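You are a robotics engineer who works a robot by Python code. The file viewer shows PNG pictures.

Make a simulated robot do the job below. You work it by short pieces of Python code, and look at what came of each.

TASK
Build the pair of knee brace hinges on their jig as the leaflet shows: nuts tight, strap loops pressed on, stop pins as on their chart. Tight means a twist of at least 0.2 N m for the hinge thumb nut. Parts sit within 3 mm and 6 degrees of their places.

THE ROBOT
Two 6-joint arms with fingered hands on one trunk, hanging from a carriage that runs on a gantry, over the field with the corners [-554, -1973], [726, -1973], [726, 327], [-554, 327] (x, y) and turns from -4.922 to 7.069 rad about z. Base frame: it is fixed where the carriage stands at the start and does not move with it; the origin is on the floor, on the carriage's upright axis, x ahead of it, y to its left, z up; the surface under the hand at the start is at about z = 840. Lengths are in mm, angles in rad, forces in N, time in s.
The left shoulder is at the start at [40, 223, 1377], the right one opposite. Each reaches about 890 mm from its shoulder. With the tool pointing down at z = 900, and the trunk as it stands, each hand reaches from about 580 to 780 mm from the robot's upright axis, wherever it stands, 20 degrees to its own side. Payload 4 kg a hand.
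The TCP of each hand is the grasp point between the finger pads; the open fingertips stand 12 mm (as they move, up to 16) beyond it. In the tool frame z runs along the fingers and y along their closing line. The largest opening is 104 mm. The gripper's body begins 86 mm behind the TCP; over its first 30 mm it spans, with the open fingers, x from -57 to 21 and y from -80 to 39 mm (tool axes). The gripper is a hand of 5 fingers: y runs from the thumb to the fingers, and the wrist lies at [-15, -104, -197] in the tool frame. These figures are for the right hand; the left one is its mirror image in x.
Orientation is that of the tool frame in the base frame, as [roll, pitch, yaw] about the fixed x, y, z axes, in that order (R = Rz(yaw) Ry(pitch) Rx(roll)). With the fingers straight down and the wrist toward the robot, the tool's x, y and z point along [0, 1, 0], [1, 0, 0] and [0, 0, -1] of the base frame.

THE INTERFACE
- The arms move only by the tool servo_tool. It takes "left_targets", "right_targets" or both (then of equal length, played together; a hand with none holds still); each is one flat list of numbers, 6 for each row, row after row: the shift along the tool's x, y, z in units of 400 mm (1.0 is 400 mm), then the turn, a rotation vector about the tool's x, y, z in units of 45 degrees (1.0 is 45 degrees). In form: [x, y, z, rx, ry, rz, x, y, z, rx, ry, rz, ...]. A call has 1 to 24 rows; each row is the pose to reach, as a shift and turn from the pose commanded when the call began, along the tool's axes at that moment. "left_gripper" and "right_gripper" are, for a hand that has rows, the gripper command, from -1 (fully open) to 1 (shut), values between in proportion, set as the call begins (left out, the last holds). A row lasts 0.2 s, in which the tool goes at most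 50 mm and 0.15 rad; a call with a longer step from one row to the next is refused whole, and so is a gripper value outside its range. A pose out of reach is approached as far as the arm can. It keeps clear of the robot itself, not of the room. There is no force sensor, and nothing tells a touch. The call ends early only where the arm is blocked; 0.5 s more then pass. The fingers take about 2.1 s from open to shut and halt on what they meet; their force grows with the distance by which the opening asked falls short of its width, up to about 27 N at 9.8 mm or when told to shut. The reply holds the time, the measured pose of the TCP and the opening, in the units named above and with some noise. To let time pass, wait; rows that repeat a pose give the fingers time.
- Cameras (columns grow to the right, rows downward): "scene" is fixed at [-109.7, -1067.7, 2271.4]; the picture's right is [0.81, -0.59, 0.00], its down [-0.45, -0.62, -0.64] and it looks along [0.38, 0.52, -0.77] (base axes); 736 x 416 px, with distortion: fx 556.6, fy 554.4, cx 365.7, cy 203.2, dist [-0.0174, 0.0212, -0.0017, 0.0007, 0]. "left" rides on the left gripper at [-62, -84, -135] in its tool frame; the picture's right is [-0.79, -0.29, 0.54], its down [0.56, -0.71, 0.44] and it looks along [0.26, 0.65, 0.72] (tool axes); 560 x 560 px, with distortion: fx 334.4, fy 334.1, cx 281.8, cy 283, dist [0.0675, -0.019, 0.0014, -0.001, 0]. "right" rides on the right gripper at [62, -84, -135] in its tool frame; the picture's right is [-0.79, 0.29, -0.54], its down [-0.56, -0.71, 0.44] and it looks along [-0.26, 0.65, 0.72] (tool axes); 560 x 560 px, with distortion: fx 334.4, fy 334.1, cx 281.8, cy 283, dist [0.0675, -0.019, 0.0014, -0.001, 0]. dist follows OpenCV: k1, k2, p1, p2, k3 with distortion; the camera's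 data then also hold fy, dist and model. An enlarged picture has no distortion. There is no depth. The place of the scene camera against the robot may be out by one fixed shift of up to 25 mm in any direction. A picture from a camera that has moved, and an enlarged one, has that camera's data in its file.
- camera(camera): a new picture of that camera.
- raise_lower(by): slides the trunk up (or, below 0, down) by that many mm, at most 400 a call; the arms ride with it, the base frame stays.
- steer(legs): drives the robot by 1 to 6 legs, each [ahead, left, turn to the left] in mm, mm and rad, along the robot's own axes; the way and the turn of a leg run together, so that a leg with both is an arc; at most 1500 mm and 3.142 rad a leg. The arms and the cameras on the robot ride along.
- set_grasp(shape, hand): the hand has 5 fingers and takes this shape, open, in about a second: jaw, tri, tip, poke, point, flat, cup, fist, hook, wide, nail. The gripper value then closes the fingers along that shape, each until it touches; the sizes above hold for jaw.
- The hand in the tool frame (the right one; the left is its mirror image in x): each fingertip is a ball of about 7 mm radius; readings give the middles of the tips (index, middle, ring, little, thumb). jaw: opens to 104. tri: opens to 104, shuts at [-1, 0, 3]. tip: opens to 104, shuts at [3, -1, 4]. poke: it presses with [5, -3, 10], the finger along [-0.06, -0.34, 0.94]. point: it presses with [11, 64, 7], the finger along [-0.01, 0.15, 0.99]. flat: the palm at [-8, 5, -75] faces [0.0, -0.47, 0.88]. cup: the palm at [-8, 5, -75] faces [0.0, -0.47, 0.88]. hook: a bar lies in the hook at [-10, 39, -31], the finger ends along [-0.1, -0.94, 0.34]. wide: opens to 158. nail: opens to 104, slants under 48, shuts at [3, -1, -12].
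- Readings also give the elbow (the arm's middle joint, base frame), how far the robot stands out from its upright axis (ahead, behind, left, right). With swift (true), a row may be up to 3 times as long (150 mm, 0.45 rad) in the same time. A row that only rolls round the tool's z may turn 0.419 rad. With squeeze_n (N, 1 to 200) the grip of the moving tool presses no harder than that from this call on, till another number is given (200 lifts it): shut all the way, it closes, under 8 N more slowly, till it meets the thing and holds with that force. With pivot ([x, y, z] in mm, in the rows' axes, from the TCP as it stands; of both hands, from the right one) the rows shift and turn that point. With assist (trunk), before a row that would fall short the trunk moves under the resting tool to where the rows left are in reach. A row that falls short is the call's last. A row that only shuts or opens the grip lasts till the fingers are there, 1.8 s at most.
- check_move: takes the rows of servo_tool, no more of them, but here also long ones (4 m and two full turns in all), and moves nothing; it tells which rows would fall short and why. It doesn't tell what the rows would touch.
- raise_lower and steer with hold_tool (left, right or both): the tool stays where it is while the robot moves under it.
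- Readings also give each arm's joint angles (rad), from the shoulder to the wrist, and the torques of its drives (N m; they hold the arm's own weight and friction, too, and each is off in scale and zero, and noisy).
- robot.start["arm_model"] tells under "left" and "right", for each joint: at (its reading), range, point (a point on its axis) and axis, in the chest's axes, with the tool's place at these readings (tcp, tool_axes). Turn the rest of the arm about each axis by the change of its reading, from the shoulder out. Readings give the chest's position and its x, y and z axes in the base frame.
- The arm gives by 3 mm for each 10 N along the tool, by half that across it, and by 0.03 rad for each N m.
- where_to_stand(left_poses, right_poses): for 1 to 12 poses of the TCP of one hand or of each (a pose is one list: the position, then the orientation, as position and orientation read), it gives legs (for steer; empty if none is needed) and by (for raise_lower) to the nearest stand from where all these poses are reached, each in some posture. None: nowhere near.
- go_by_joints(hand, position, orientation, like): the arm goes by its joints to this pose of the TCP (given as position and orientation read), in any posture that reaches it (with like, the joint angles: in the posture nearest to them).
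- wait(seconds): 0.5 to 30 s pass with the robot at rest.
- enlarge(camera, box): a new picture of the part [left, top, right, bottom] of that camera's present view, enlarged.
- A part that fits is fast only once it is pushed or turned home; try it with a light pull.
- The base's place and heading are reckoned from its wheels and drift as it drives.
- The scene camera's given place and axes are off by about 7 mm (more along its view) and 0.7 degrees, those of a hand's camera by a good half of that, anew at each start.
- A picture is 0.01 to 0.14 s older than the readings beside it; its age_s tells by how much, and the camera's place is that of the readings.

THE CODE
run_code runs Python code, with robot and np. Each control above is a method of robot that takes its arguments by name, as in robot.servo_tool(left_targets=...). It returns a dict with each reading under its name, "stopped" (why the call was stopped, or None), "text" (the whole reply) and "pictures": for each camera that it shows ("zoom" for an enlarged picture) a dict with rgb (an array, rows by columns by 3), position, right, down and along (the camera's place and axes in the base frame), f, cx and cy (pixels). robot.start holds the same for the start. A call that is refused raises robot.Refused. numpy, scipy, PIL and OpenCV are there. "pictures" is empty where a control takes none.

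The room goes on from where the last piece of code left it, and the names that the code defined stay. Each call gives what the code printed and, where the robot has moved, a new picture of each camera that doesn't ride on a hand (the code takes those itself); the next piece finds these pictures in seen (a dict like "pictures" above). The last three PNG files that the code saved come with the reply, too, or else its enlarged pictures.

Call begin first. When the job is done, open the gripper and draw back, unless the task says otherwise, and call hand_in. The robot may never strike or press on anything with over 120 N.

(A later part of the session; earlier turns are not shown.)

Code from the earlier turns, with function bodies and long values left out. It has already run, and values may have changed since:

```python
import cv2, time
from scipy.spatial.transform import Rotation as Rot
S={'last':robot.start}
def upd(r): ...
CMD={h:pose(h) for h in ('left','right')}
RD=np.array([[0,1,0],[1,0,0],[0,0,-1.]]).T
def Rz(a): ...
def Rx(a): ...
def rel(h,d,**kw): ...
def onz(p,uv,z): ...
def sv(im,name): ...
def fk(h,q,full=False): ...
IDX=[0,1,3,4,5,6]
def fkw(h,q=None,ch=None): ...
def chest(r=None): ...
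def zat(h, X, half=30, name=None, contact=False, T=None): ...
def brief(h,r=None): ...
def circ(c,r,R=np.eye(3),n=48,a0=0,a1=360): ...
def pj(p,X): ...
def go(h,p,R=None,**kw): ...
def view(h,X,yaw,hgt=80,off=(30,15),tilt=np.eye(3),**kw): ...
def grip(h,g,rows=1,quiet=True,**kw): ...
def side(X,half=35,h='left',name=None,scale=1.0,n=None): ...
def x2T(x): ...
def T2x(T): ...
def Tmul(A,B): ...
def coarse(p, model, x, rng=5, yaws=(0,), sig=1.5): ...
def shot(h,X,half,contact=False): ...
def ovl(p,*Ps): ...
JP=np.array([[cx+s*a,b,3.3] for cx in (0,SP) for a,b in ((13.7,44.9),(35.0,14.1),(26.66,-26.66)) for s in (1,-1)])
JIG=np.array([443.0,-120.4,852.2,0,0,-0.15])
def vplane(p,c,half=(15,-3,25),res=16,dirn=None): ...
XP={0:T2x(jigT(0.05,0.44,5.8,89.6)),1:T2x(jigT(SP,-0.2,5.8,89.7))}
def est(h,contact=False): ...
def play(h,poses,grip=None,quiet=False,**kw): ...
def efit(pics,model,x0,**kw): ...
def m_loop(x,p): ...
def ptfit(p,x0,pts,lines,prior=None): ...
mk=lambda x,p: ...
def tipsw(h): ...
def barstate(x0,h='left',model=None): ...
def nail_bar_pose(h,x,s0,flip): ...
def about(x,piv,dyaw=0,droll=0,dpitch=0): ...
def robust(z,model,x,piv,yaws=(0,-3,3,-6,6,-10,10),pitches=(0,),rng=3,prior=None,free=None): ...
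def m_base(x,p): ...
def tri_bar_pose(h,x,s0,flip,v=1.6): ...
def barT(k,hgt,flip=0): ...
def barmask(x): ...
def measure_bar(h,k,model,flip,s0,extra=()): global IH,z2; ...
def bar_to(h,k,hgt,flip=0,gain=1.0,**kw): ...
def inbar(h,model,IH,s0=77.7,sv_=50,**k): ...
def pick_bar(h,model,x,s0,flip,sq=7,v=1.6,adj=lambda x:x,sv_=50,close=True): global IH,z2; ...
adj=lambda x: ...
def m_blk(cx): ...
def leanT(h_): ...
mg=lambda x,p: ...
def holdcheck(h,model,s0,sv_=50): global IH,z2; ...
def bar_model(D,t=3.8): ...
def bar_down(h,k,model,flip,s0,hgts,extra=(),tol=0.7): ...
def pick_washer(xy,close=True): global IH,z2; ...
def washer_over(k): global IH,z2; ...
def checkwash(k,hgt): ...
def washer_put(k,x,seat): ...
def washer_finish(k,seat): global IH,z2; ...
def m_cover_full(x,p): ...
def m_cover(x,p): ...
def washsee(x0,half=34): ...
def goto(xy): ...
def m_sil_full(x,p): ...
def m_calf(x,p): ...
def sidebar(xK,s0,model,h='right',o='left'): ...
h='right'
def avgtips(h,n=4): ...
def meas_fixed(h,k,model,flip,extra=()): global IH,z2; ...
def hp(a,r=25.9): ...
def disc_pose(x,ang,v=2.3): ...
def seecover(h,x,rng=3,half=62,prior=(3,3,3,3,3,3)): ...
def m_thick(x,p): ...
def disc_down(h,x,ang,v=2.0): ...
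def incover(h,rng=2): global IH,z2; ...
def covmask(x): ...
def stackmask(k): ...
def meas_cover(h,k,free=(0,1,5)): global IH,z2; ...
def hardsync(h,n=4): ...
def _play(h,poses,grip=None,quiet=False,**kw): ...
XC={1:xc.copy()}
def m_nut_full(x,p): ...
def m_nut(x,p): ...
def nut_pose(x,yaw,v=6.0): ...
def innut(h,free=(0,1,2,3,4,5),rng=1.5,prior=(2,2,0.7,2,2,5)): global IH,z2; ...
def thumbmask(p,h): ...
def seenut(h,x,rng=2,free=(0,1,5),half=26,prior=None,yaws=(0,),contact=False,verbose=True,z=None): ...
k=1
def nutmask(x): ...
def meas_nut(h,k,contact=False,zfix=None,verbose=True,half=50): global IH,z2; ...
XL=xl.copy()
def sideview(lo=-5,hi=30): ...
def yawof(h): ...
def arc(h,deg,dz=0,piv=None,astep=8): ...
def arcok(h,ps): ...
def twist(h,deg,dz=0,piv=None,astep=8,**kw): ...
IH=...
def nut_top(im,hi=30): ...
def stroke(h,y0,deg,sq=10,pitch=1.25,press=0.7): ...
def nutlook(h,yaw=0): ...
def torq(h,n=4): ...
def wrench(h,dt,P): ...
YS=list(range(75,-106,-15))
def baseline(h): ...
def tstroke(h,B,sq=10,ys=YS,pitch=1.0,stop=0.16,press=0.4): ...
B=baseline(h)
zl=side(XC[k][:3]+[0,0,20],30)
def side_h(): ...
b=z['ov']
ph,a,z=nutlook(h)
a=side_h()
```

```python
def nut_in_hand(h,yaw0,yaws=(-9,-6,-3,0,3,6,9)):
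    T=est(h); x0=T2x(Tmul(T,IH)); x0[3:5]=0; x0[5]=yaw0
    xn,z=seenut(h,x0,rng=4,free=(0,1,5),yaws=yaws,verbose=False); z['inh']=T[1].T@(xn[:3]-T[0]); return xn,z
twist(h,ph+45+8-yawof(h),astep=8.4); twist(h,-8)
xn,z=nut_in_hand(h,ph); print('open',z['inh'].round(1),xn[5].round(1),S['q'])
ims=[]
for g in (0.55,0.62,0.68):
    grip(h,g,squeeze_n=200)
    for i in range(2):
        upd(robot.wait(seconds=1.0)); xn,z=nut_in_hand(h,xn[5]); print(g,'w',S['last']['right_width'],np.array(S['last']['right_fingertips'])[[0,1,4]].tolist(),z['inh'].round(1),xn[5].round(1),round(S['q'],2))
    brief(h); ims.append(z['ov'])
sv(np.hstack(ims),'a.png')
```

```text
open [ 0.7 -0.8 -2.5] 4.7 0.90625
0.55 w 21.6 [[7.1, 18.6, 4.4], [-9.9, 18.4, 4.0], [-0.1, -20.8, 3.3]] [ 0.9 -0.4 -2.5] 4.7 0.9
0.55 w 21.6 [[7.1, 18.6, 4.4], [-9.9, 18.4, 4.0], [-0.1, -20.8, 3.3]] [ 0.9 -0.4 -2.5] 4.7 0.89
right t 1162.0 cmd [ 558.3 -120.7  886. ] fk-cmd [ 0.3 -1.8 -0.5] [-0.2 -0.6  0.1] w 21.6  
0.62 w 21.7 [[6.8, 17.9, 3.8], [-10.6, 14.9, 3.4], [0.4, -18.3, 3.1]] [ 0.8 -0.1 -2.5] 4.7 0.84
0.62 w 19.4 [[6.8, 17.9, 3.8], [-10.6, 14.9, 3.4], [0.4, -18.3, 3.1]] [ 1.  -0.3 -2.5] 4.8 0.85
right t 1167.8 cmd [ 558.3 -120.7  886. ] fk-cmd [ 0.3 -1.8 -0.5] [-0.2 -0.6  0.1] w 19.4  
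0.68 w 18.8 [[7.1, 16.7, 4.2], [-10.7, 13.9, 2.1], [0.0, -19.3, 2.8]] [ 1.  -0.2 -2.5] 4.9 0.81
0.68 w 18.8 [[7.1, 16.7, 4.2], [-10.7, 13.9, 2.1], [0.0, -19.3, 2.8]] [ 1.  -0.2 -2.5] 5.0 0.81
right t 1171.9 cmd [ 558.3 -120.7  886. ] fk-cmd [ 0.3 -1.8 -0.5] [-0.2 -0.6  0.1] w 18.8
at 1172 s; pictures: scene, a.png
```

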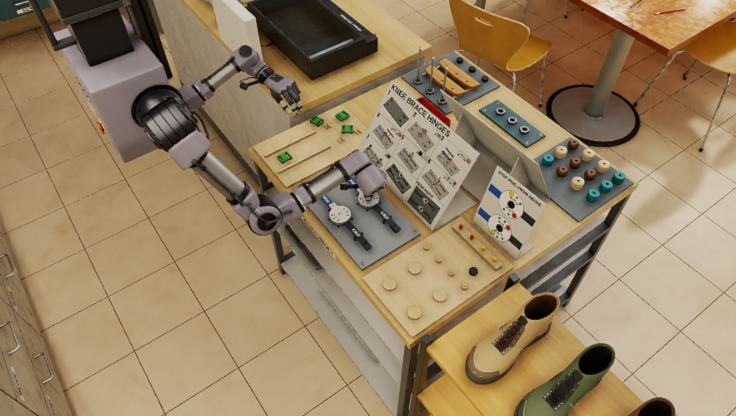

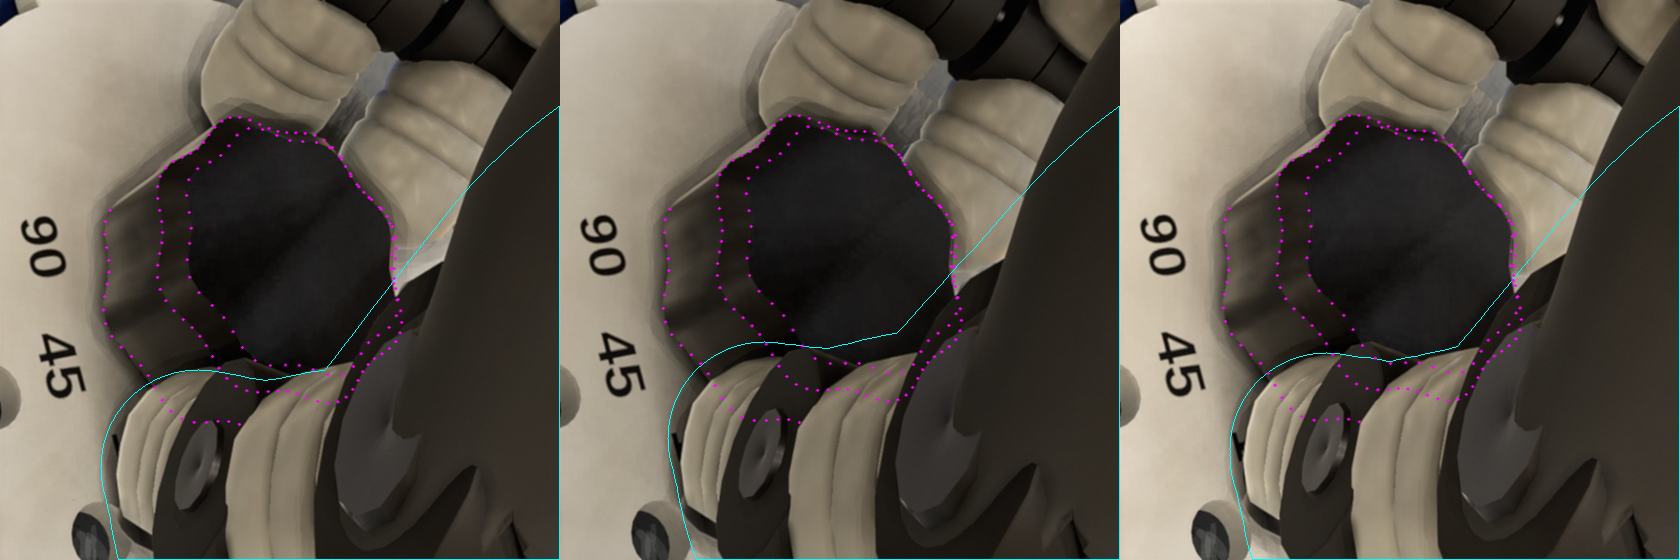

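```python
def centre_nut(h,yaw0,tgt=(-1.4,0.0)):
    global IH
    for it in range(2):
        xn,z=nut_in_hand(h,yaw0,yaws=(-15,-7,0,7,15,22) if it==0 else (0,)); yaw0=xn[5]
        e=z['inh']-np.r_[tgt,z['inh'][2]]; IH=(np.r_[tgt,IH[0][2]],IH[1])
        if np.hypot(*e[:2])<0.45: break
        d=CMD[h][1]@e; d[2]=0; rel(h,d,quiet=True); upd(robot.wait(seconds=0.5))
    return xn
def tight(h,B,ys,g=0.70,ph=0,lagmax=14,pitch=1.0,stop=0.45,n=4):
    if S['last'][h+'_width']<30: grip(h,0.25)
    twist(h,ys[0]+5-yawof(h),astep=8.4); twist(h,-5)
    xn=centre_nut(h,ph); grip(h,g,squeeze_n=200); xn,z=nut_in_hand(h,xn[5]); p0=xn[5]; print('start phase',round(p0%45,1),z['inh'].round(1)); ims=[z['ov']]
    for y in ys[1:]:
        dy=y-yawof(h); twist(h,dy,dy/360*pitch); t=torq(h,n); W=wrench(h,t-B[y],CMD[h][0]+CMD[h][1]@IH[0]-[0,0,6])
        xn,z=nut_in_hand(h,xn[5]+dy/2); lag=xn[5]-p0-(y-ys[0]); ims.append(z['ov'])
        print(y,'F',W[:3].round(1),'M',W[3:].round(2),'defl',round(np.degrees(t[7]-B[y][7]),2),'turned',round(xn[5]-p0,1),'lag',round(lag,1),'inh',z['inh'][:2].round(1),'q',round(S['q'],2),'tips y',np.array(S['last'][h+'_fingertips'])[[0,1,4],1])
        if lag>lagmax or W[5]<-stop or abs(z['inh'][0]+1.4)>3.5: break
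    return xn[5]%45,ims
grip(h,0.25)
ph,ims=tight(h,B,[45,30,15,0,-15,-30,-45,-60],ph=ph)
sv(np.hstack([ims[0],ims[len(ims)//2],ims[-1]]),'a.png')
```

```text
start phase 4.9 [-1.4 -0.5 -2.5]
30 F [ 1.4  2.4 -0.2] M [-0.01  0.09 -0.01] defl 0.44 turned -8.7 lag 6.3 inh [-0.7 -0.8] q 0.84 tips y [ 14.6  14.2 -16.5]
15 F [ 1.6  1.8 -0.9] M [-0.17  0.13 -0.06] defl -0.34 turned -15.5 lag 14.5 inh [-1.3 -0.5] q 0.84 tips y [ 14.3  13.3 -17.4]
at 1191 s; pictures: scene, a.png
```

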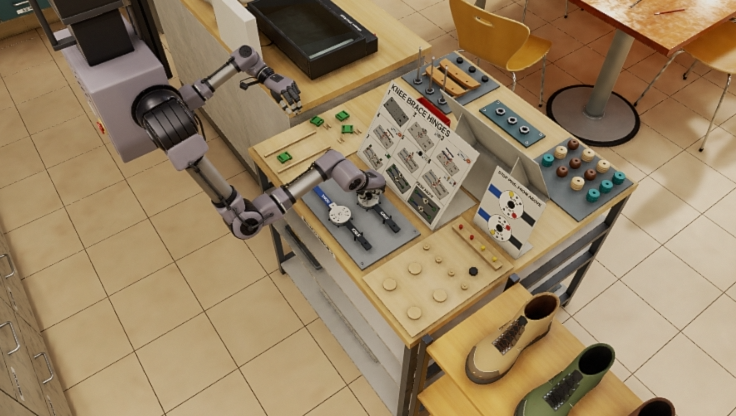

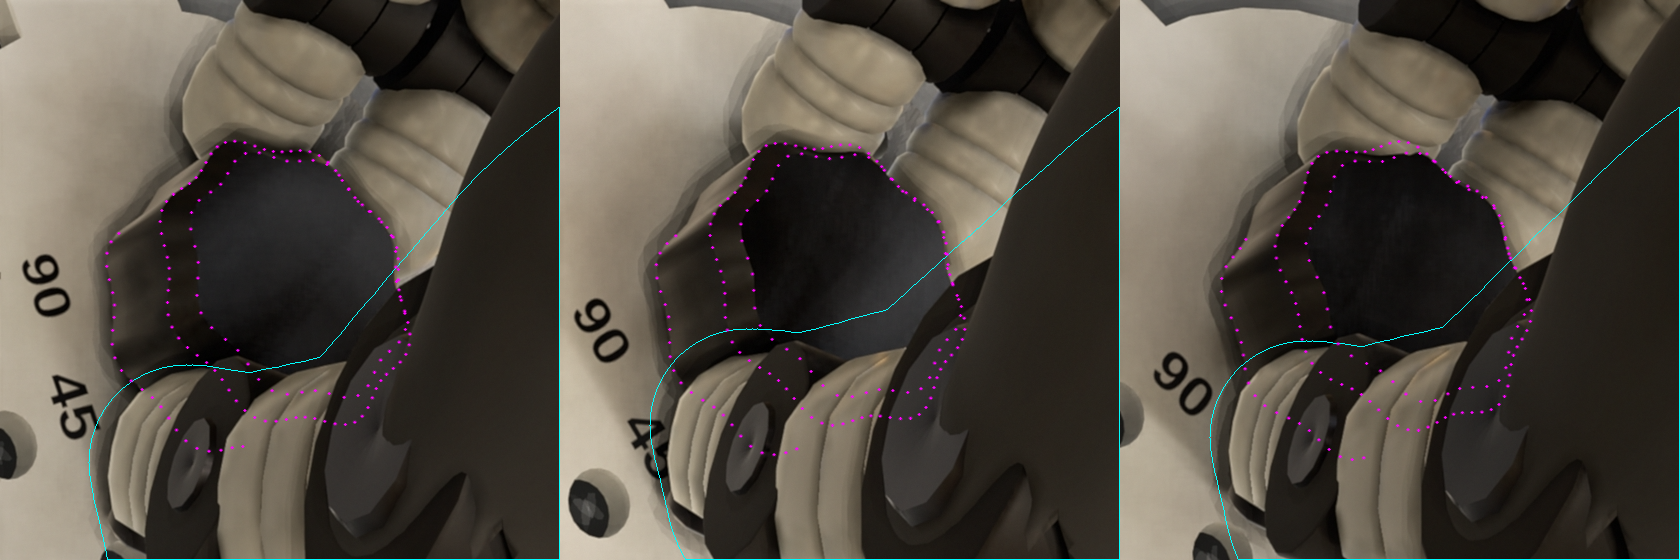

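```python
def twistT(h,dt,P):
    _,_,pts,axs=fk(h,S['last'][h+'_joint angles'],True); c,Rc=chest()
    A=np.array([Rc@axs[i] for i in (4,5,6)]); Wc=c+Rc@pts[5]; M=np.linalg.solve(A,dt[4:7]); u=P-Wc; u/=np.linalg.norm(u)
    return float(M@u/u[2])
_,_,pts,axs=fk(h,S['last'][h+'_joint angles'],True); print(pts[4:].round(1),axs[4:].round(2))
print(S['last']['right_fingertips'],S['last']['right_width'])
zl=zat('left',XC[k][:3]+[0,0,15],30)
a=vplane(zl,XL[:3],half=(30,-8,32),res=14)
z=zat(h,XC[k][:3]+[0,0,12],22)
sv(np.hstack([a,z['rgb']]),'a.png')
```

```text
[[ 220.3 -318.  -332.1]
 [ 428.7 -375.6 -296.9]
 [ 461.7 -367.  -340.2]] [[ 0.98  0.02  0.21]
 [ 0.05 -0.99 -0.16]
 [ 0.6   0.16 -0.79]]
[[7.4, 14.3, 3.8], [-10.2, 13.3, 4.0], [-26.7, -7.0, -61.1], [-41.9, -8.7, -65.1], [1.1, -17.4, 3.2]] 15.9
at 1191 s; pictures: a.png
```

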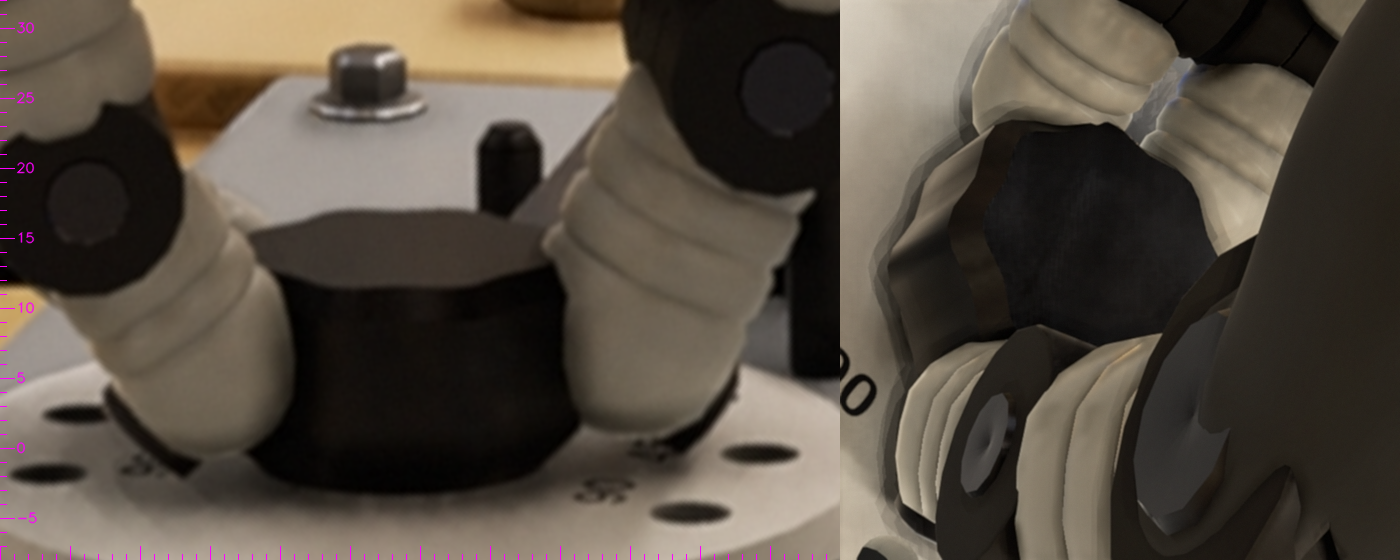

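```python
def bwrench(h,dt,P,n=1,mh=0.05):
    _,_,pts,axs=fk(h,S['last'][h+'_joint angles'],True); c,Rc=chest()
    J=np.array([np.r_[np.cross(Rc@axs[i],(P-(c+Rc@pts[i]))/1000),Rc@axs[i]] for i in IDX])
    sg=np.sqrt(np.array([0.28,0.19,0.14,0.025,0.02,0.02])**2/n+np.array([0.4,0.3,0.25,0.03,0.025,0.015])**2)
    Hm=J.T@(J/sg[:,None]**2)+np.diag(1/np.array([6,6,6,mh,mh,2.])**2); C=np.linalg.inv(Hm)
    return C@(J.T@(dt[IDX]/sg**2)),np.sqrt(C[5,5])
def tq(r): return np.r_[r[h+'_joint torques'],0]
def pivot(h): return CMD[h][0]+CMD[h][1]@IH[0]-[0,0,6]
def quick(h,deg,B,astep=8.4,nw=3,**kw):
    y=round(yawof(h)+deg); r=play(h,arc(h,deg,0,None,astep),quiet=True,**kw); t0=r['time']; o=[]
    for i in range(nw+1):
        W,s=bwrench(h,tq(r)-B[y],pivot(h)); o.append((round(r['time']-t0,1),round(W[5],2)))
        if i==0: W0=W
        if i<nw: r=upd(robot.wait(seconds=0.5))
    print(y,'Mz(t)',o,'sd',round(s,3),'F0',W0[:3].round(1),'tips y',np.array(r[h+'_fingertips'])[[0,1,4],1])
xn,z=nut_in_hand(h,ph); p0=xn[5]
for i in range(2):
    quick(h,-15,B); xn,z=nut_in_hand(h,xn[5]-4); print('turned',round(xn[5]-p0,1),z['inh'].round(1),round(S['q'],2))
sv(z['ov'],'a.png')
```

```text
0 Mz(t) [(0.0, np.float64(0.06)), (0.5, np.float64(0.04)), (1.0, np.float64(0.01)), (1.5, np.float64(-0.05))] sd 0.044 F0 [ 1.1 -0.3 -0.6] tips y [ 14.5  13.5 -16.7]
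turned 0.0 [-1.3 -0.7 -2.5] 0.81
-15 Mz(t) [(0.0, np.float64(-0.08)), (0.5, np.float64(-0.04)), (1.0, np.float64(-0.02)), (1.5, np.float64(-0.05))] sd 0.043 F0 [ 0.3 -0.1 -1.7] tips y [ 15.3  14.  -16.6]
turned -0.6 [-1.3 -1.6 -2.5] 0.83
at 1196 s; pictures: scene, a.png
```

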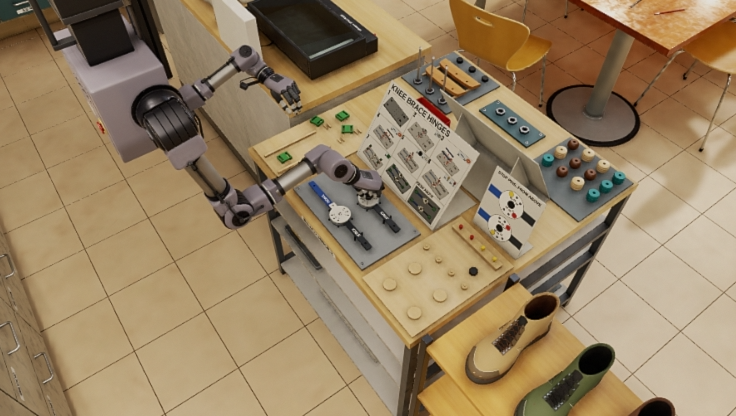

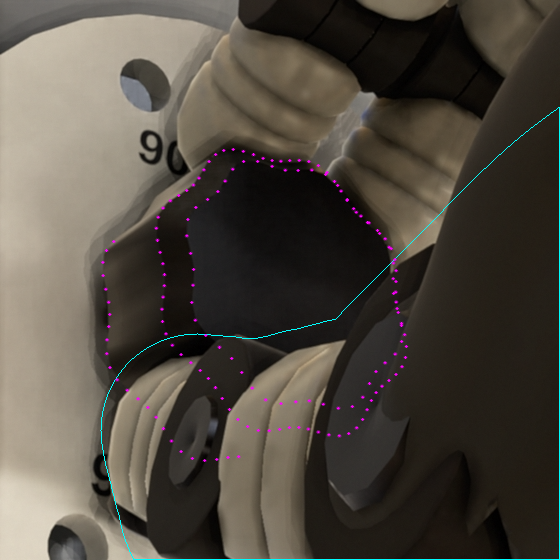

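```python
def gap(h):
    t=np.array(S['last'][h+'_fingertips']); return round((t[0,1]+t[1,1])/2-t[4,1],1)
grip(h,0.4)
for g in (0.56,0.63,0.70,0.77,0.84):
    grip(h,g,squeeze_n=200); xn,z=nut_in_hand(h,xn[5])
    print(g,'asked',round(52*(1-g),1),'w',S['last']['right_width'],'gap-15.5',round(gap(h)-15.5,1),np.array(S['last']['right_fingertips'])[[0,1,4]].tolist(),z['inh'].round(1),round(xn[5],1))
zl=zat('left',XC[k][:3]+[0,0,15],30)
a=vplane(zl,XL[:3],half=(30,-8,32),res=14)
sv(np.hstack([a,z['ov']]),'a.png'); brief(h)
```

```text
0.56 asked 22.9 w 22.1 gap-15.5 21.2 [[7.0, 17.7, 4.2], [-10.3, 17.5, 3.0], [0.1, -19.1, 3.1]] [-1.9 -0.4 -2.5] 34.0
0.63 asked 19.2 w 21.5 gap-15.5 20.6 [[7.3, 16.8, 3.2], [-9.8, 17.2, 2.4], [0.1, -19.1, 3.1]] [-1.8 -0.3 -2.5] 34.1
0.7 asked 15.6 w 19.5 gap-15.5 17.9 [[6.5, 15.5, 3.8], [-10.2, 14.4, 3.5], [-0.4, -18.5, 2.8]] [-1.8 -0.3 -2.5] 33.9
0.77 asked 12.0 w 17.3 gap-15.5 18.1 [[6.5, 15.5, 3.8], [-10.2, 14.4, 3.5], [0.1, -18.6, 2.8]] [-1.6 -0.1 -2.5] 33.7
0.84 asked 8.3 w 15.8 gap-15.5 17.7 [[7.2, 14.9, 4.3], [-10.2, 14.4, 3.5], [0.1, -18.6, 2.8]] [-1.7 -0.4 -2.5] 33.6
right t 1212.1 cmd [ 558.1 -119.   885.9] fk-cmd [ 0.2 -1.8 -0.4] [-0.5 -0.4  0.4] w 15.8
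at 1212 s; pictures: scene, a.png
```

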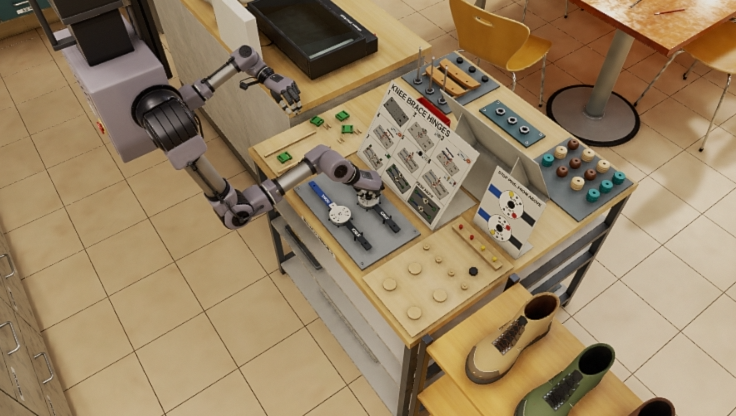

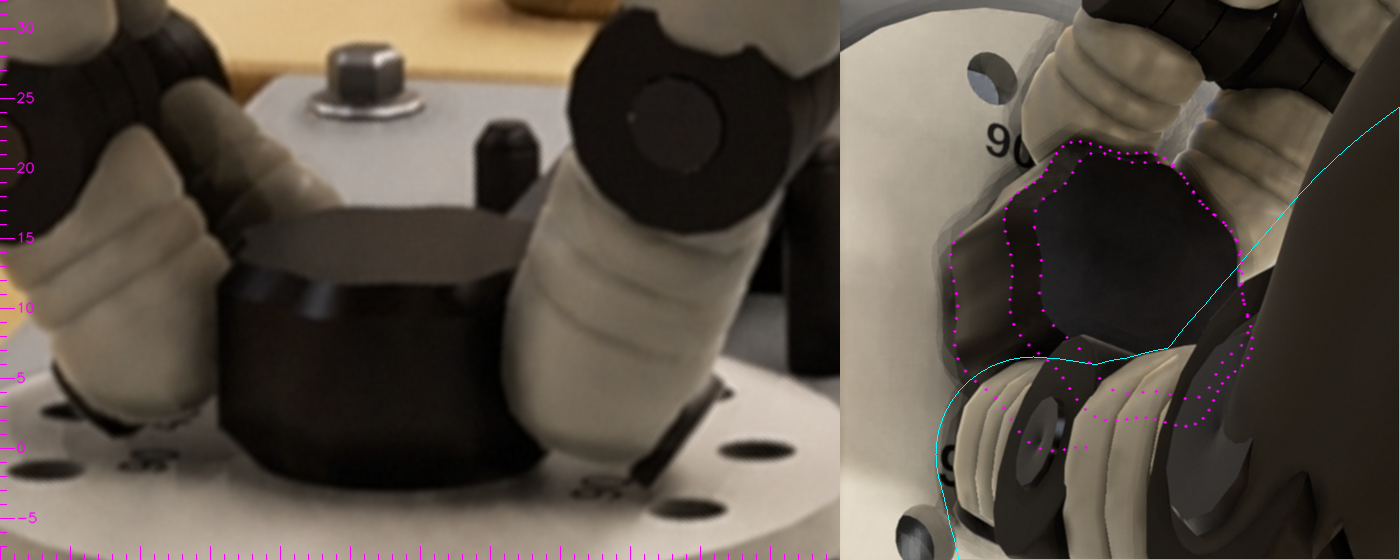

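```python
from scipy.interpolate import CubicSpline
def mkB(B):
    ys=sorted(B); A=np.array([B[y] for y in ys]); co=[np.polyfit(ys,A[:,j],5) for j in range(A.shape[1])]
    print('baseline residual',np.std(A-np.array([np.polyval(c,ys) for c in co]).T,0).round(3))
    return lambda y: np.array([np.polyval(c,y) for c in co])
Bf=mkB(B)
def step_t(h,deg,yaw0,nw=1,**kw):
    r=play(h,arc(h,deg,0,None,8.4),quiet=True,**kw); o=[]
    for i in range(nw+1):
        W,s=bwrench(h,tq(r)-Bf(yawof(h)),pivot(h)); o.append(float(round(W[5],2)))
        if i==0: W0=W
        if i<nw: r=upd(robot.wait(seconds=0.5))
    xn,z=nut_in_hand(h,yaw0+deg/3,yaws=(-4,-2,0,2,4))
    print(round(yawof(h),1),'Mz',o,'F',W0[:3].round(1),'nut',round(xn[5],1),z['inh'][:2].round(1),round(S['q'],2),'gap',round(gap(h)-15.5,1),'w',r[h+'_width'],'x',np.array(r[h+'_fingertips'])[[0,1,4],0])
    return xn,z,o
for i in range(5):
    xn,z,o=step_t(h,-3,xn[5])
sv(z['ov'],'a.png')
```

```text
baseline residual [0.036 0.07  0.045 0.068 0.01  0.015 0.009 0.002]
-18.0 Mz [-0.06, -0.02] F [1.2 1.8 0.2] nut 31.8 [-1.8 -0.3] 0.74 gap 17.5 w 15.7 x [  6.4 -10.2  -1.6]
-21.0 Mz [-0.03, -0.03] F [ 2.5 -0.  -0.9] nut 29.5 [-1.7 -0.4] 0.83 gap 17.3 w 15.7 x [  7.9 -10.2  -1.6]
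-24.0 Mz [-0.07, -0.03] F [0.7 1.4 0.8] nut 25.5 [-1.5 -0. ] 0.74 gap 16.5 w 15.8 x [  7.9 -10.2  -0.6]
-27.0 Mz [0.03, -0.03] F [ 3.   1.1 -1.4] nut 22.7 [-1.4 -0.1] 0.82 gap 16.5 w 15.7 x [  7.9 -10.2  -0.6]
-30.0 Mz [0.01, 0.02] F [ 9.7  3.4 -4.9] nut 29.9 [ 2.9 -2. ] 0.33 gap 4.6 w 9.9 x [  6.1 -10.6  -2.9]
at 1217 s; pictures: scene, a.png
```

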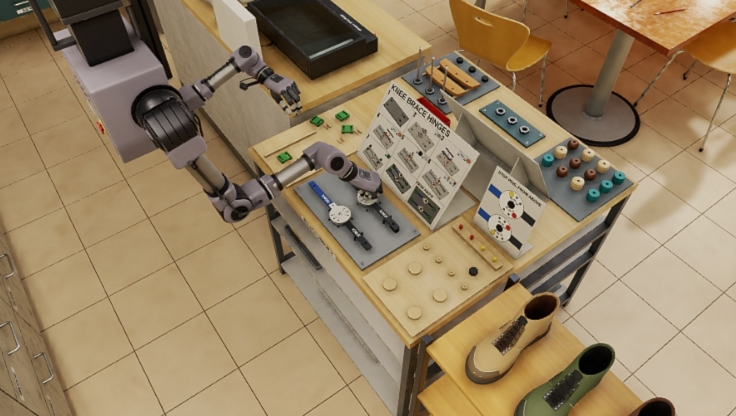

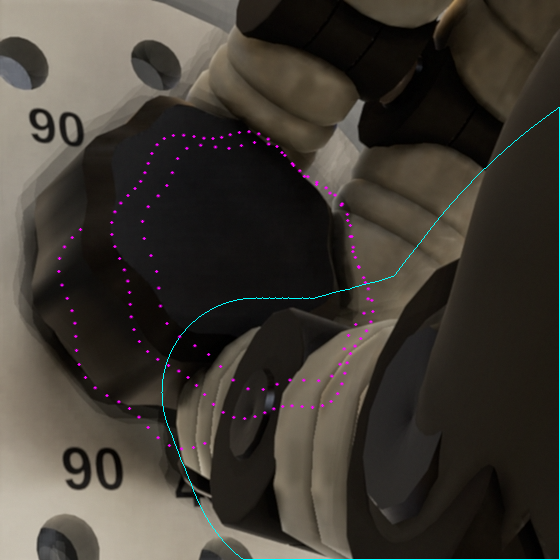

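```python
brief(h); print(S['last']['right_fingertips'])
zl=side(XC[k][:3]+[0,0,15],45)
z=zat(h,XC[k][:3]+[0,5,0],60)
sv(np.hstack([zl['up'],ovl(z,m_cover(XC[k],z)[0])]),'a.png')
```

```text
right t 1217.1 cmd [ 558.4 -119.2  885.9] fk-cmd [-2.1 -3.7  1.3] [-0.5 -0.1  0.3] w 9.9  
[[6.1, 13.5, 3.3], [-10.6, 4.5, 0.1], [-27.3, -4.5, -66.0], [-42.8, -6.6, -69.1], [-2.9, -11.1, 1.3]]
at 1218 s; pictures: a.png
```

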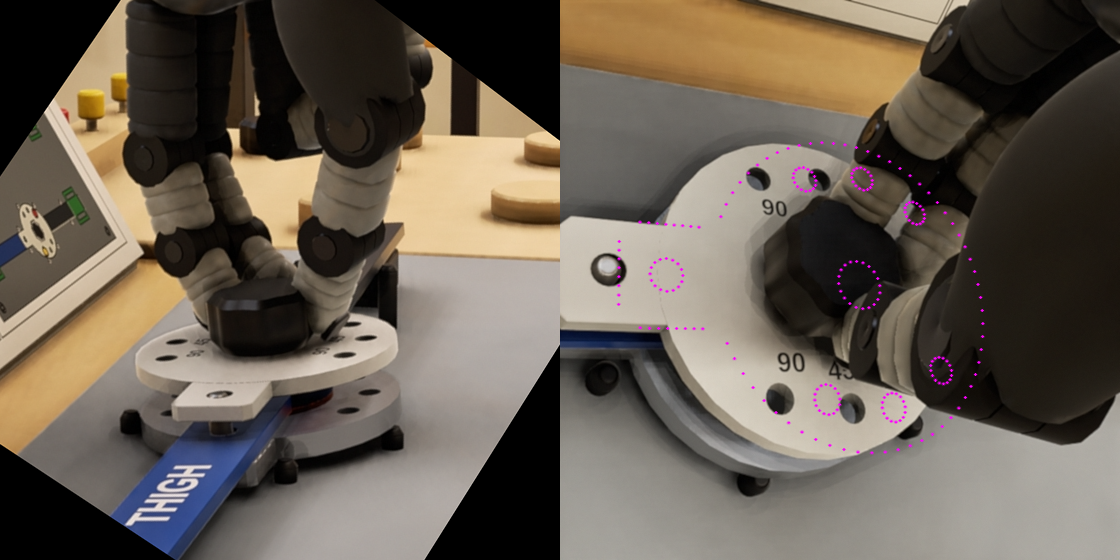

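```python
for g in (0.76,0.68,0.6,0.52,0.44,0.25):
    grip(h,g)
brief(h)
zl=side(XC[k][:3]+[0,0,15],45)
twist(h,30); rel(h,[0,-10,25],quiet=True); upd(robot.wait(seconds=0.5))
z=shot(h,XC[k][:3]+[0,8,0],60)
for P in nutmask(XC[k][:3]+[0,0,14.3]): cv2.fillConvexPoly(z['mask'],cv2.convexHull(pj(z,P).astype(np.int32)),0)
xc=efit([z],m_cover,coarse(z,m_cover,XC[k],rng=4),search=(1.5,0.8,0.4)); print(xc-XC[k])
sv(np.hstack([zl['up'],ovl(z,m_cover(xc,z)[0])]),'a.png')
```

```text
right t 1233.5 cmd [ 558.4 -119.2  885.9] fk-cmd [ 3.  -0.3  3. ] [-0.1 -0.5  0.1] w 38.6  
fit [ 559.67 -121.78  870.93    0.41    2.11   87.11] n 149 good 0.24 med 0.128
[ 2.535  1.437 -3.983  0.409  2.106 -1.778]
at 1237 s; pictures: scene, a.png
```

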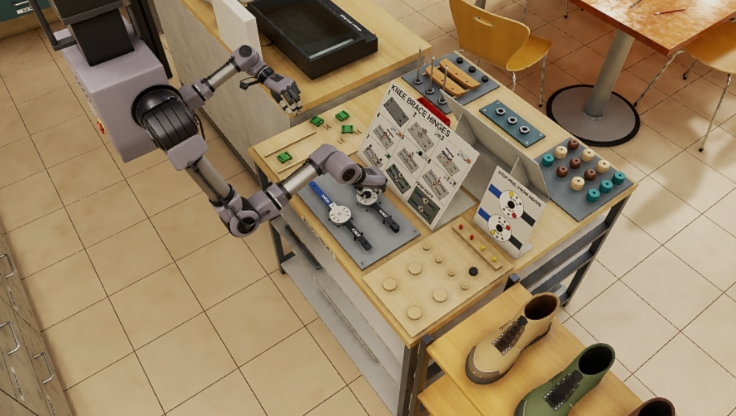

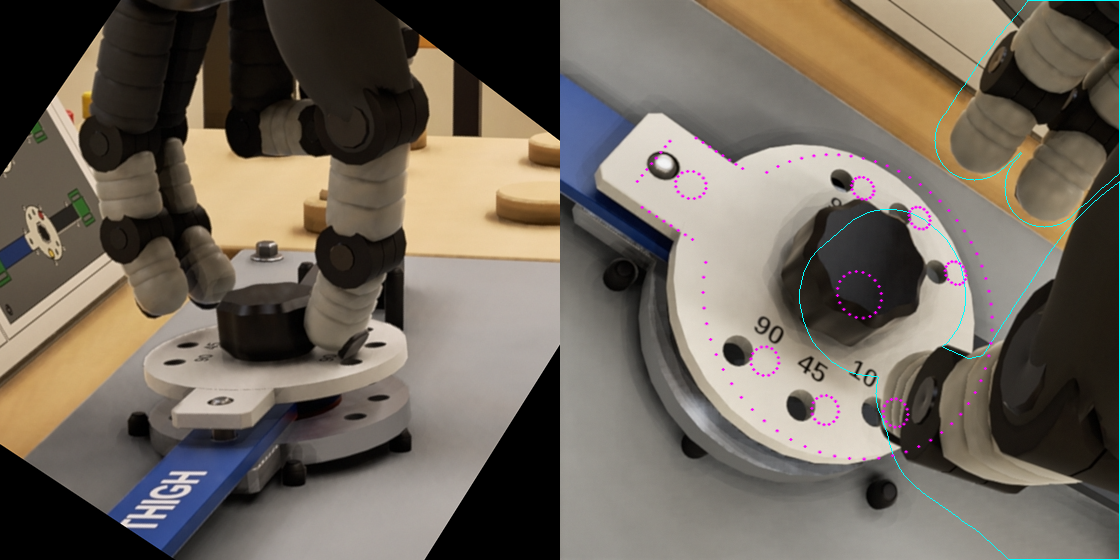

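```python
rel(h,[0,-15,30],quiet=True); upd(robot.wait(seconds=0.5)); brief(h)
z=shot(h,XC[k][:3]+[0,8,0],60)
zw=zat(h,XC[k][:3]+[0,8,0],170)
zl=side(XC[k][:3]+[0,0,0],45); zl2=side(XC[k][:3]+[0,0,0],110)
sv(np.vstack([np.hstack([z['rgb'],zw['rgb']]),np.hstack([zl['up'],zl2['up']])]),'a.png')
```

```text
right t 1237.8 cmd [ 557.7 -144.   940.9] fk-cmd [ 0.5 -1.1 -0.1] [-0.4 -0.5  0.1] w 37.4
at 1238 s; pictures: scene, a.png
```

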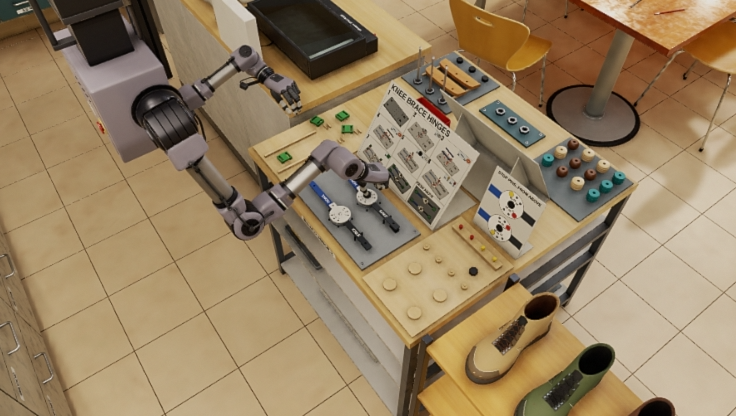

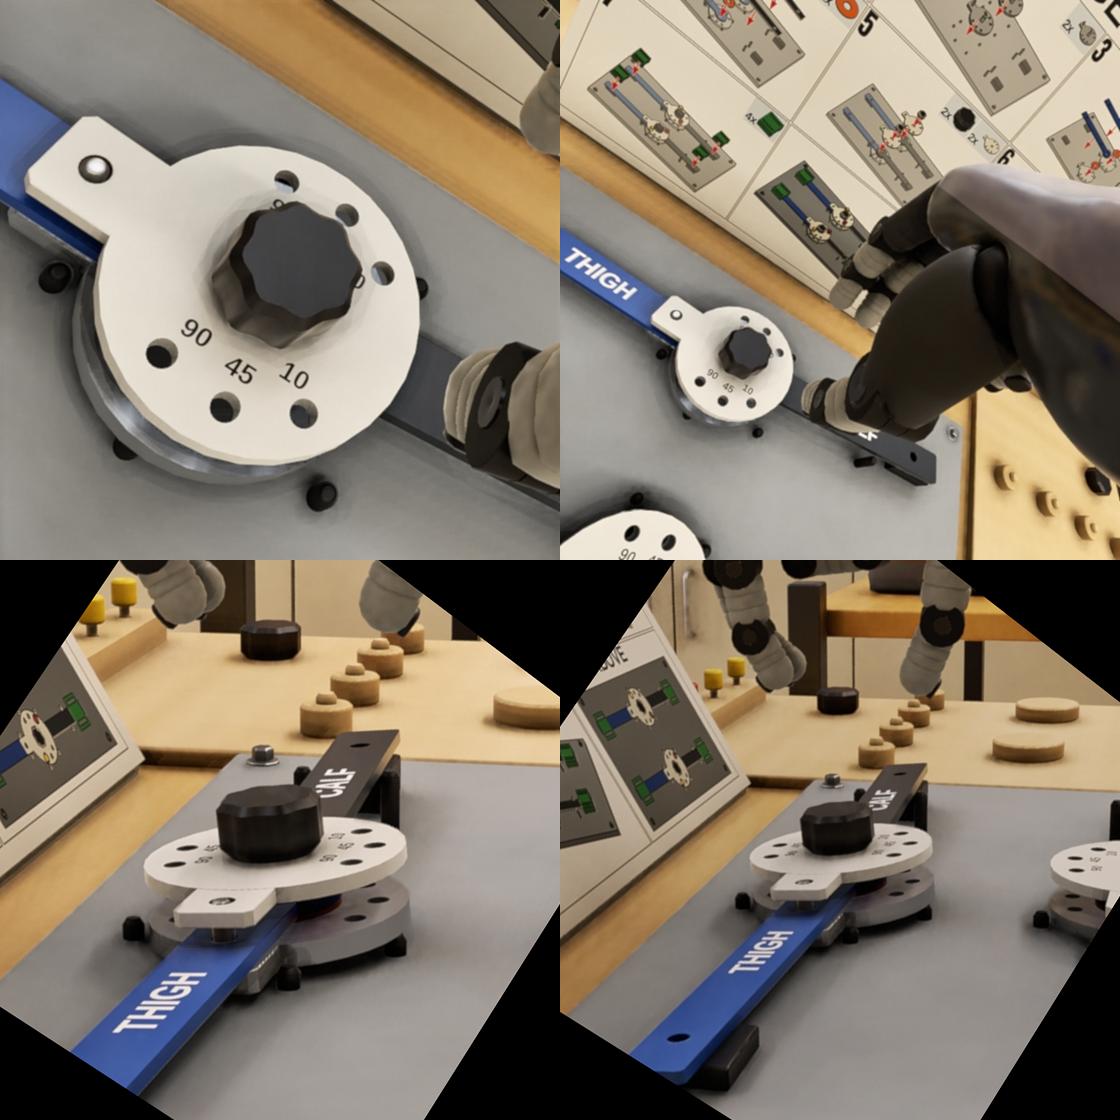

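```python
x0=ptfit(z,XC[k].copy(),[([42.85,0,0],(95,168)),(hp(-65),(287,181)),(hp(-100),(347,215)),(hp(-135),(382,273)),(hp(65),(162,352)),(hp(100),(225,406)),(hp(135),(304,412))],[])
def nutmask_c(xc):
    c,R=x2T(xc); return [np.vstack([circ(c,15.5,R)[0],circ(c+R[:,2]*15.5,15.5,R)[0]])]
zq=dict(z); zq['mask']=z['mask'].copy()
for P in nutmask_c(x0): cv2.fillConvexPoly(zq['mask'],cv2.convexHull(pj(z,P).astype(np.int32)),0)
xt=efit([zq],m_cover,x0,search=(1,0.6,0.4)); print('cover-map',(xt-XC[k]).round(2), XC[k].round(2), XP[k].round(2))
print(JP.round(1), JIG.round(1))
for uv in [(57,270),(320,493),(421,286)]: print(onz(z,uv,852.7+1+7.5).round(1))
sv(ovl(zq,m_cover(xt,z)[0]),'a.png')
```

```text
pt [ 554.4 -114.9  877.4    5.8    0.7   85.6] [ 0.4 -0.1 -0.6  0.3 -0.2 -0.2  0.5 -0.2 -0.1 -0.   0.1 -0.2 -0.1  0.5]
fit [ 554.38 -114.98  877.24    5.46    0.57   85.67] n 177 good 0.97 med 0.031
cover-map [-2.76  8.24  2.32  5.46  0.57 -3.21] [ 557.14 -123.22  874.92    0.      0.     88.88] [ 554.02 -123.29  859.72    0.      0.     88.94]
[[ 13.7  44.9   3.3]
 [-13.7  44.9   3.3]
 [ 35.   14.1   3.3]
 [-35.   14.1   3.3]
 [ 26.7 -26.7   3.3]
 [-26.7 -26.7   3.3]
 [125.2  44.9   3.3]
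 [ 97.8  44.9   3.3]
 [146.6  14.1   3.3]
 [ 76.6  14.1   3.3]
 [138.2 -26.7   3.3]
 [ 84.9 -26.7   3.3]] [ 445.6 -121.4  854.8    0.     0.    -0.2]
[542.3 -77.4 861.2]
[ 528.3 -146.8  861.2]
[ 581.1 -148.4  861.2]
at 1238 s; pictures: a.png
```

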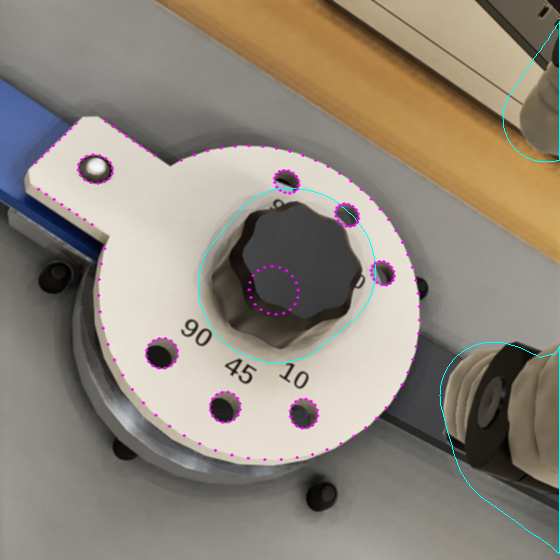

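```python
def seecover_n(h,x,rng=3,half=60,opts=((0,0,0),),prior=None,contact=False):
    z=shot(h,x[:3]+x2T(x)[1]@[8,0,0],half,contact); best=None
    for o in opts:
        x0=x+np.r_[0,0,0,o]; zq=dict(z); zq['mask']=z['mask'].copy()
        for P in nutmask_c(x0): cv2.fillConvexPoly(zq['mask'],cv2.convexHull(pj(z,P).astype(np.int32)),0)
        x1=efit([zq],m_cover,coarse(zq,m_cover,x0,rng=rng),search=(1.5,0.8,0.5,0.3),prior=prior,verbose=False)
        if best is None or S['q']>best[0]: best=(S['q'],x1,zq)
        if S['q']>0.85: break
    S['q'],x1,zq=best; zq['ov']=ovl(zq,m_cover(x1,z)[0]); print('cover',x1.round(2),'q',round(S['q'],2)); return x1,zq
c,R=x2T(xt); nc=c+R[:,2]*8.5
Rg=Rz(88)@RD@Rx(-1)
go(h,nc+[0,0,30]-Rg@[-1.2,0,3.7],Rg,quiet=True); upd(robot.wait(seconds=0.5))
xt,za=seecover_n(h,xt)
c,R=x2T(xt); nc=c+R[:,2]*8.7
go(h,nc+[0,-4,0]-Rg@[-1.2,0,3.7],Rg,quiet=True,step=6); upd(robot.wait(seconds=0.5)); brief(h)
xt,zb=seecover_n(h,xt); print(((tipsw(h)-xt[:3])).round(1))
zl=side(XC[k][:3]+[0,0,0],45)
sv(np.hstack([za['ov'],zb['ov'],zl['up']]),'a.png')
```

```text
cover [ 554.9  -115.76  877.4     5.48    0.78   85.5 ] q 0.95
right t 1243.2 cmd [ 554.5 -119.7  889.8] fk-cmd [ 0.7 -0.7 -0.9] [-0.3 -0.3  0.2] w 37.4  
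cover [ 554.95 -115.53  877.77    4.91    0.72   85.45] q 0.84
[[ -8.1  22.3   7.7]
 [ 10.3  21.4   8.2]
 [ -1.5 -31.3   8.8]]
at 1243 s; pictures: scene, a.png
```

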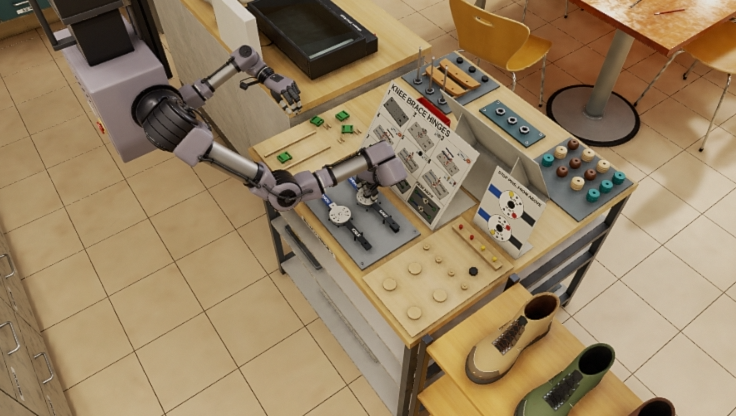

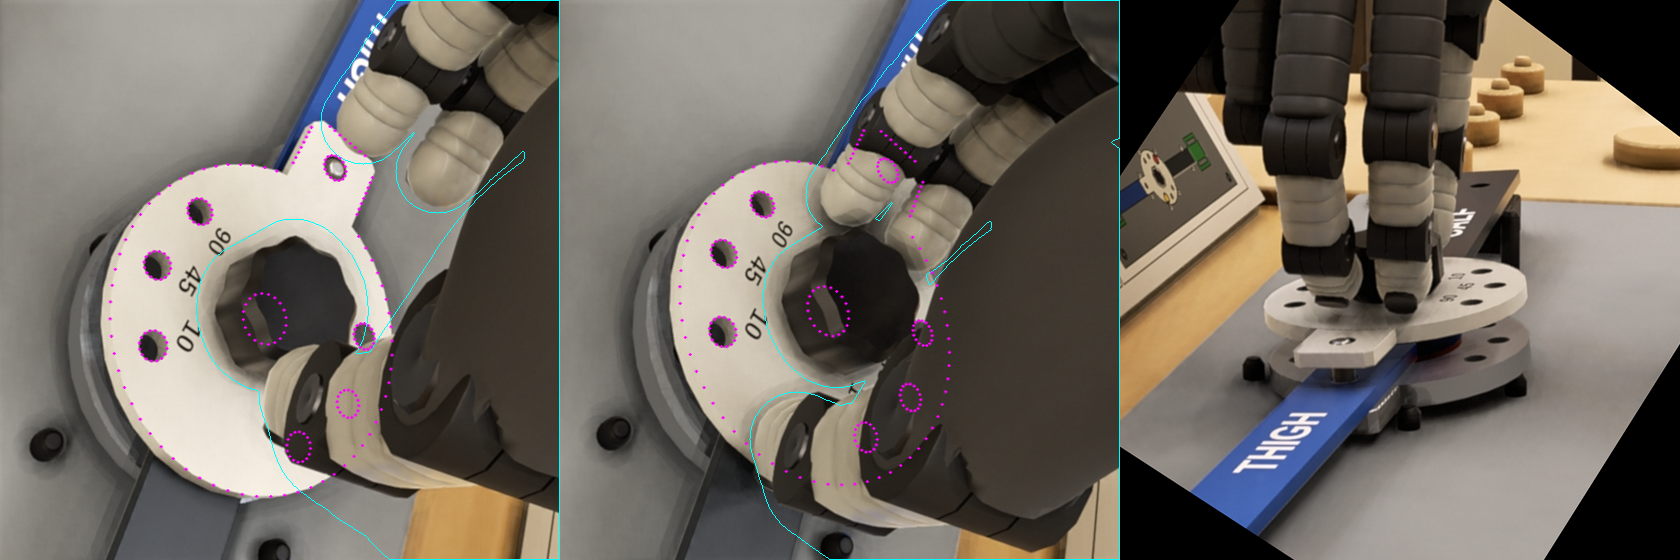

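```python
ims=[]
for dy in (-5,-2,-2,-2):
    rel(h,[0.3,dy,0],step=1,quiet=True); upd(robot.wait(seconds=0.5)); brief(h)
    xt,zb=seecover_n(h,xt,opts=((0,0,0),(-2.5,0,1.5),(-5,-0.7,3)),prior=[3,3,2,3,2,3])
    ims.append(side(XC[k][:3]+[0,0,0],45)['up'])
    if abs(xt[3])<1 and S['q']>0.7: break
sv(np.hstack([zb['ov']]+ims[-2:]),'a.png')
```

```text
right t 1245.0 cmd [ 554.8 -124.7  889.8] fk-cmd [ 0.5 -0.8 -0.9] [-0.2 -0.3  0.3] w 37.9  
cover [ 555.07 -115.99  877.74    5.19   -0.38   85.3 ] q 0.96
right t 1246.2 cmd [ 555.1 -126.7  889.8] fk-cmd [ 1.  -0.4 -0.7] [-0.3 -0.4  0.3] w 38.7  
cover [ 555.48 -117.94  877.75    5.23   -0.38   84.98] q 0.92
right t 1247.7 cmd [ 555.4 -128.7  889.8] fk-cmd [-0.1 -1.2 -1.8] [-0.3 -0.3  0.3] w 38.3  
cover [ 555.09 -119.8   877.76    5.13   -0.33   84.92] q 0.95
right t 1249.0 cmd [ 555.7 -130.7  889.8] fk-cmd [ 0.5 -0.2 -1.1] [-0.3 -0.3  0.3] w 38.4  
cover [ 555.55 -121.45  877.86    5.08   -0.45   85.23] q 0.94
at 1249 s; pictures: scene, a.png
```

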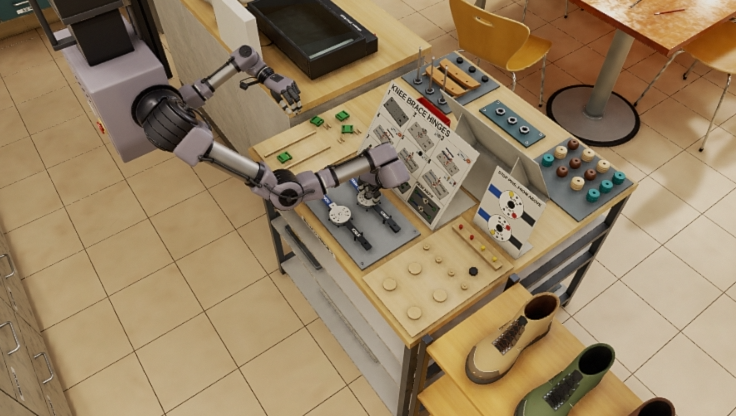

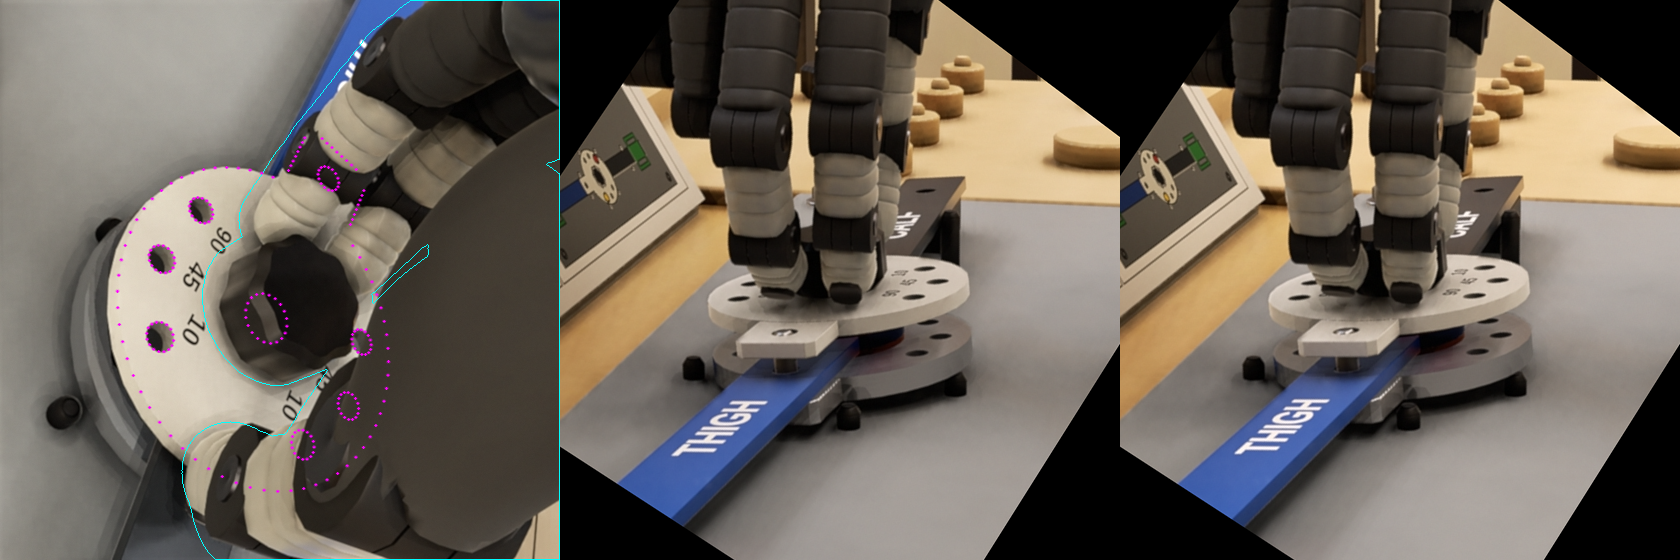

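```python
rel(h,[0,4,0],quiet=True); rel(h,[0,0,25],quiet=True,step=8)
view(h,[556,-200,868],20,hgt=75,off=(60,0))
za=zat(h,[556,-235,868],55); zb=shot(h,[556,-115,868],62)
xt,zc=seecover_n(h,xt)
zl=side([556,-230,868],20)
sv(np.hstack([za['rgb'],zb['rgb'],zl['up']]),'a.png')
```

```text
cover [ 555.16 -120.75  877.58    5.38    0.32   85.43] q 1.0
at 1254 s; pictures: scene, a.png
```

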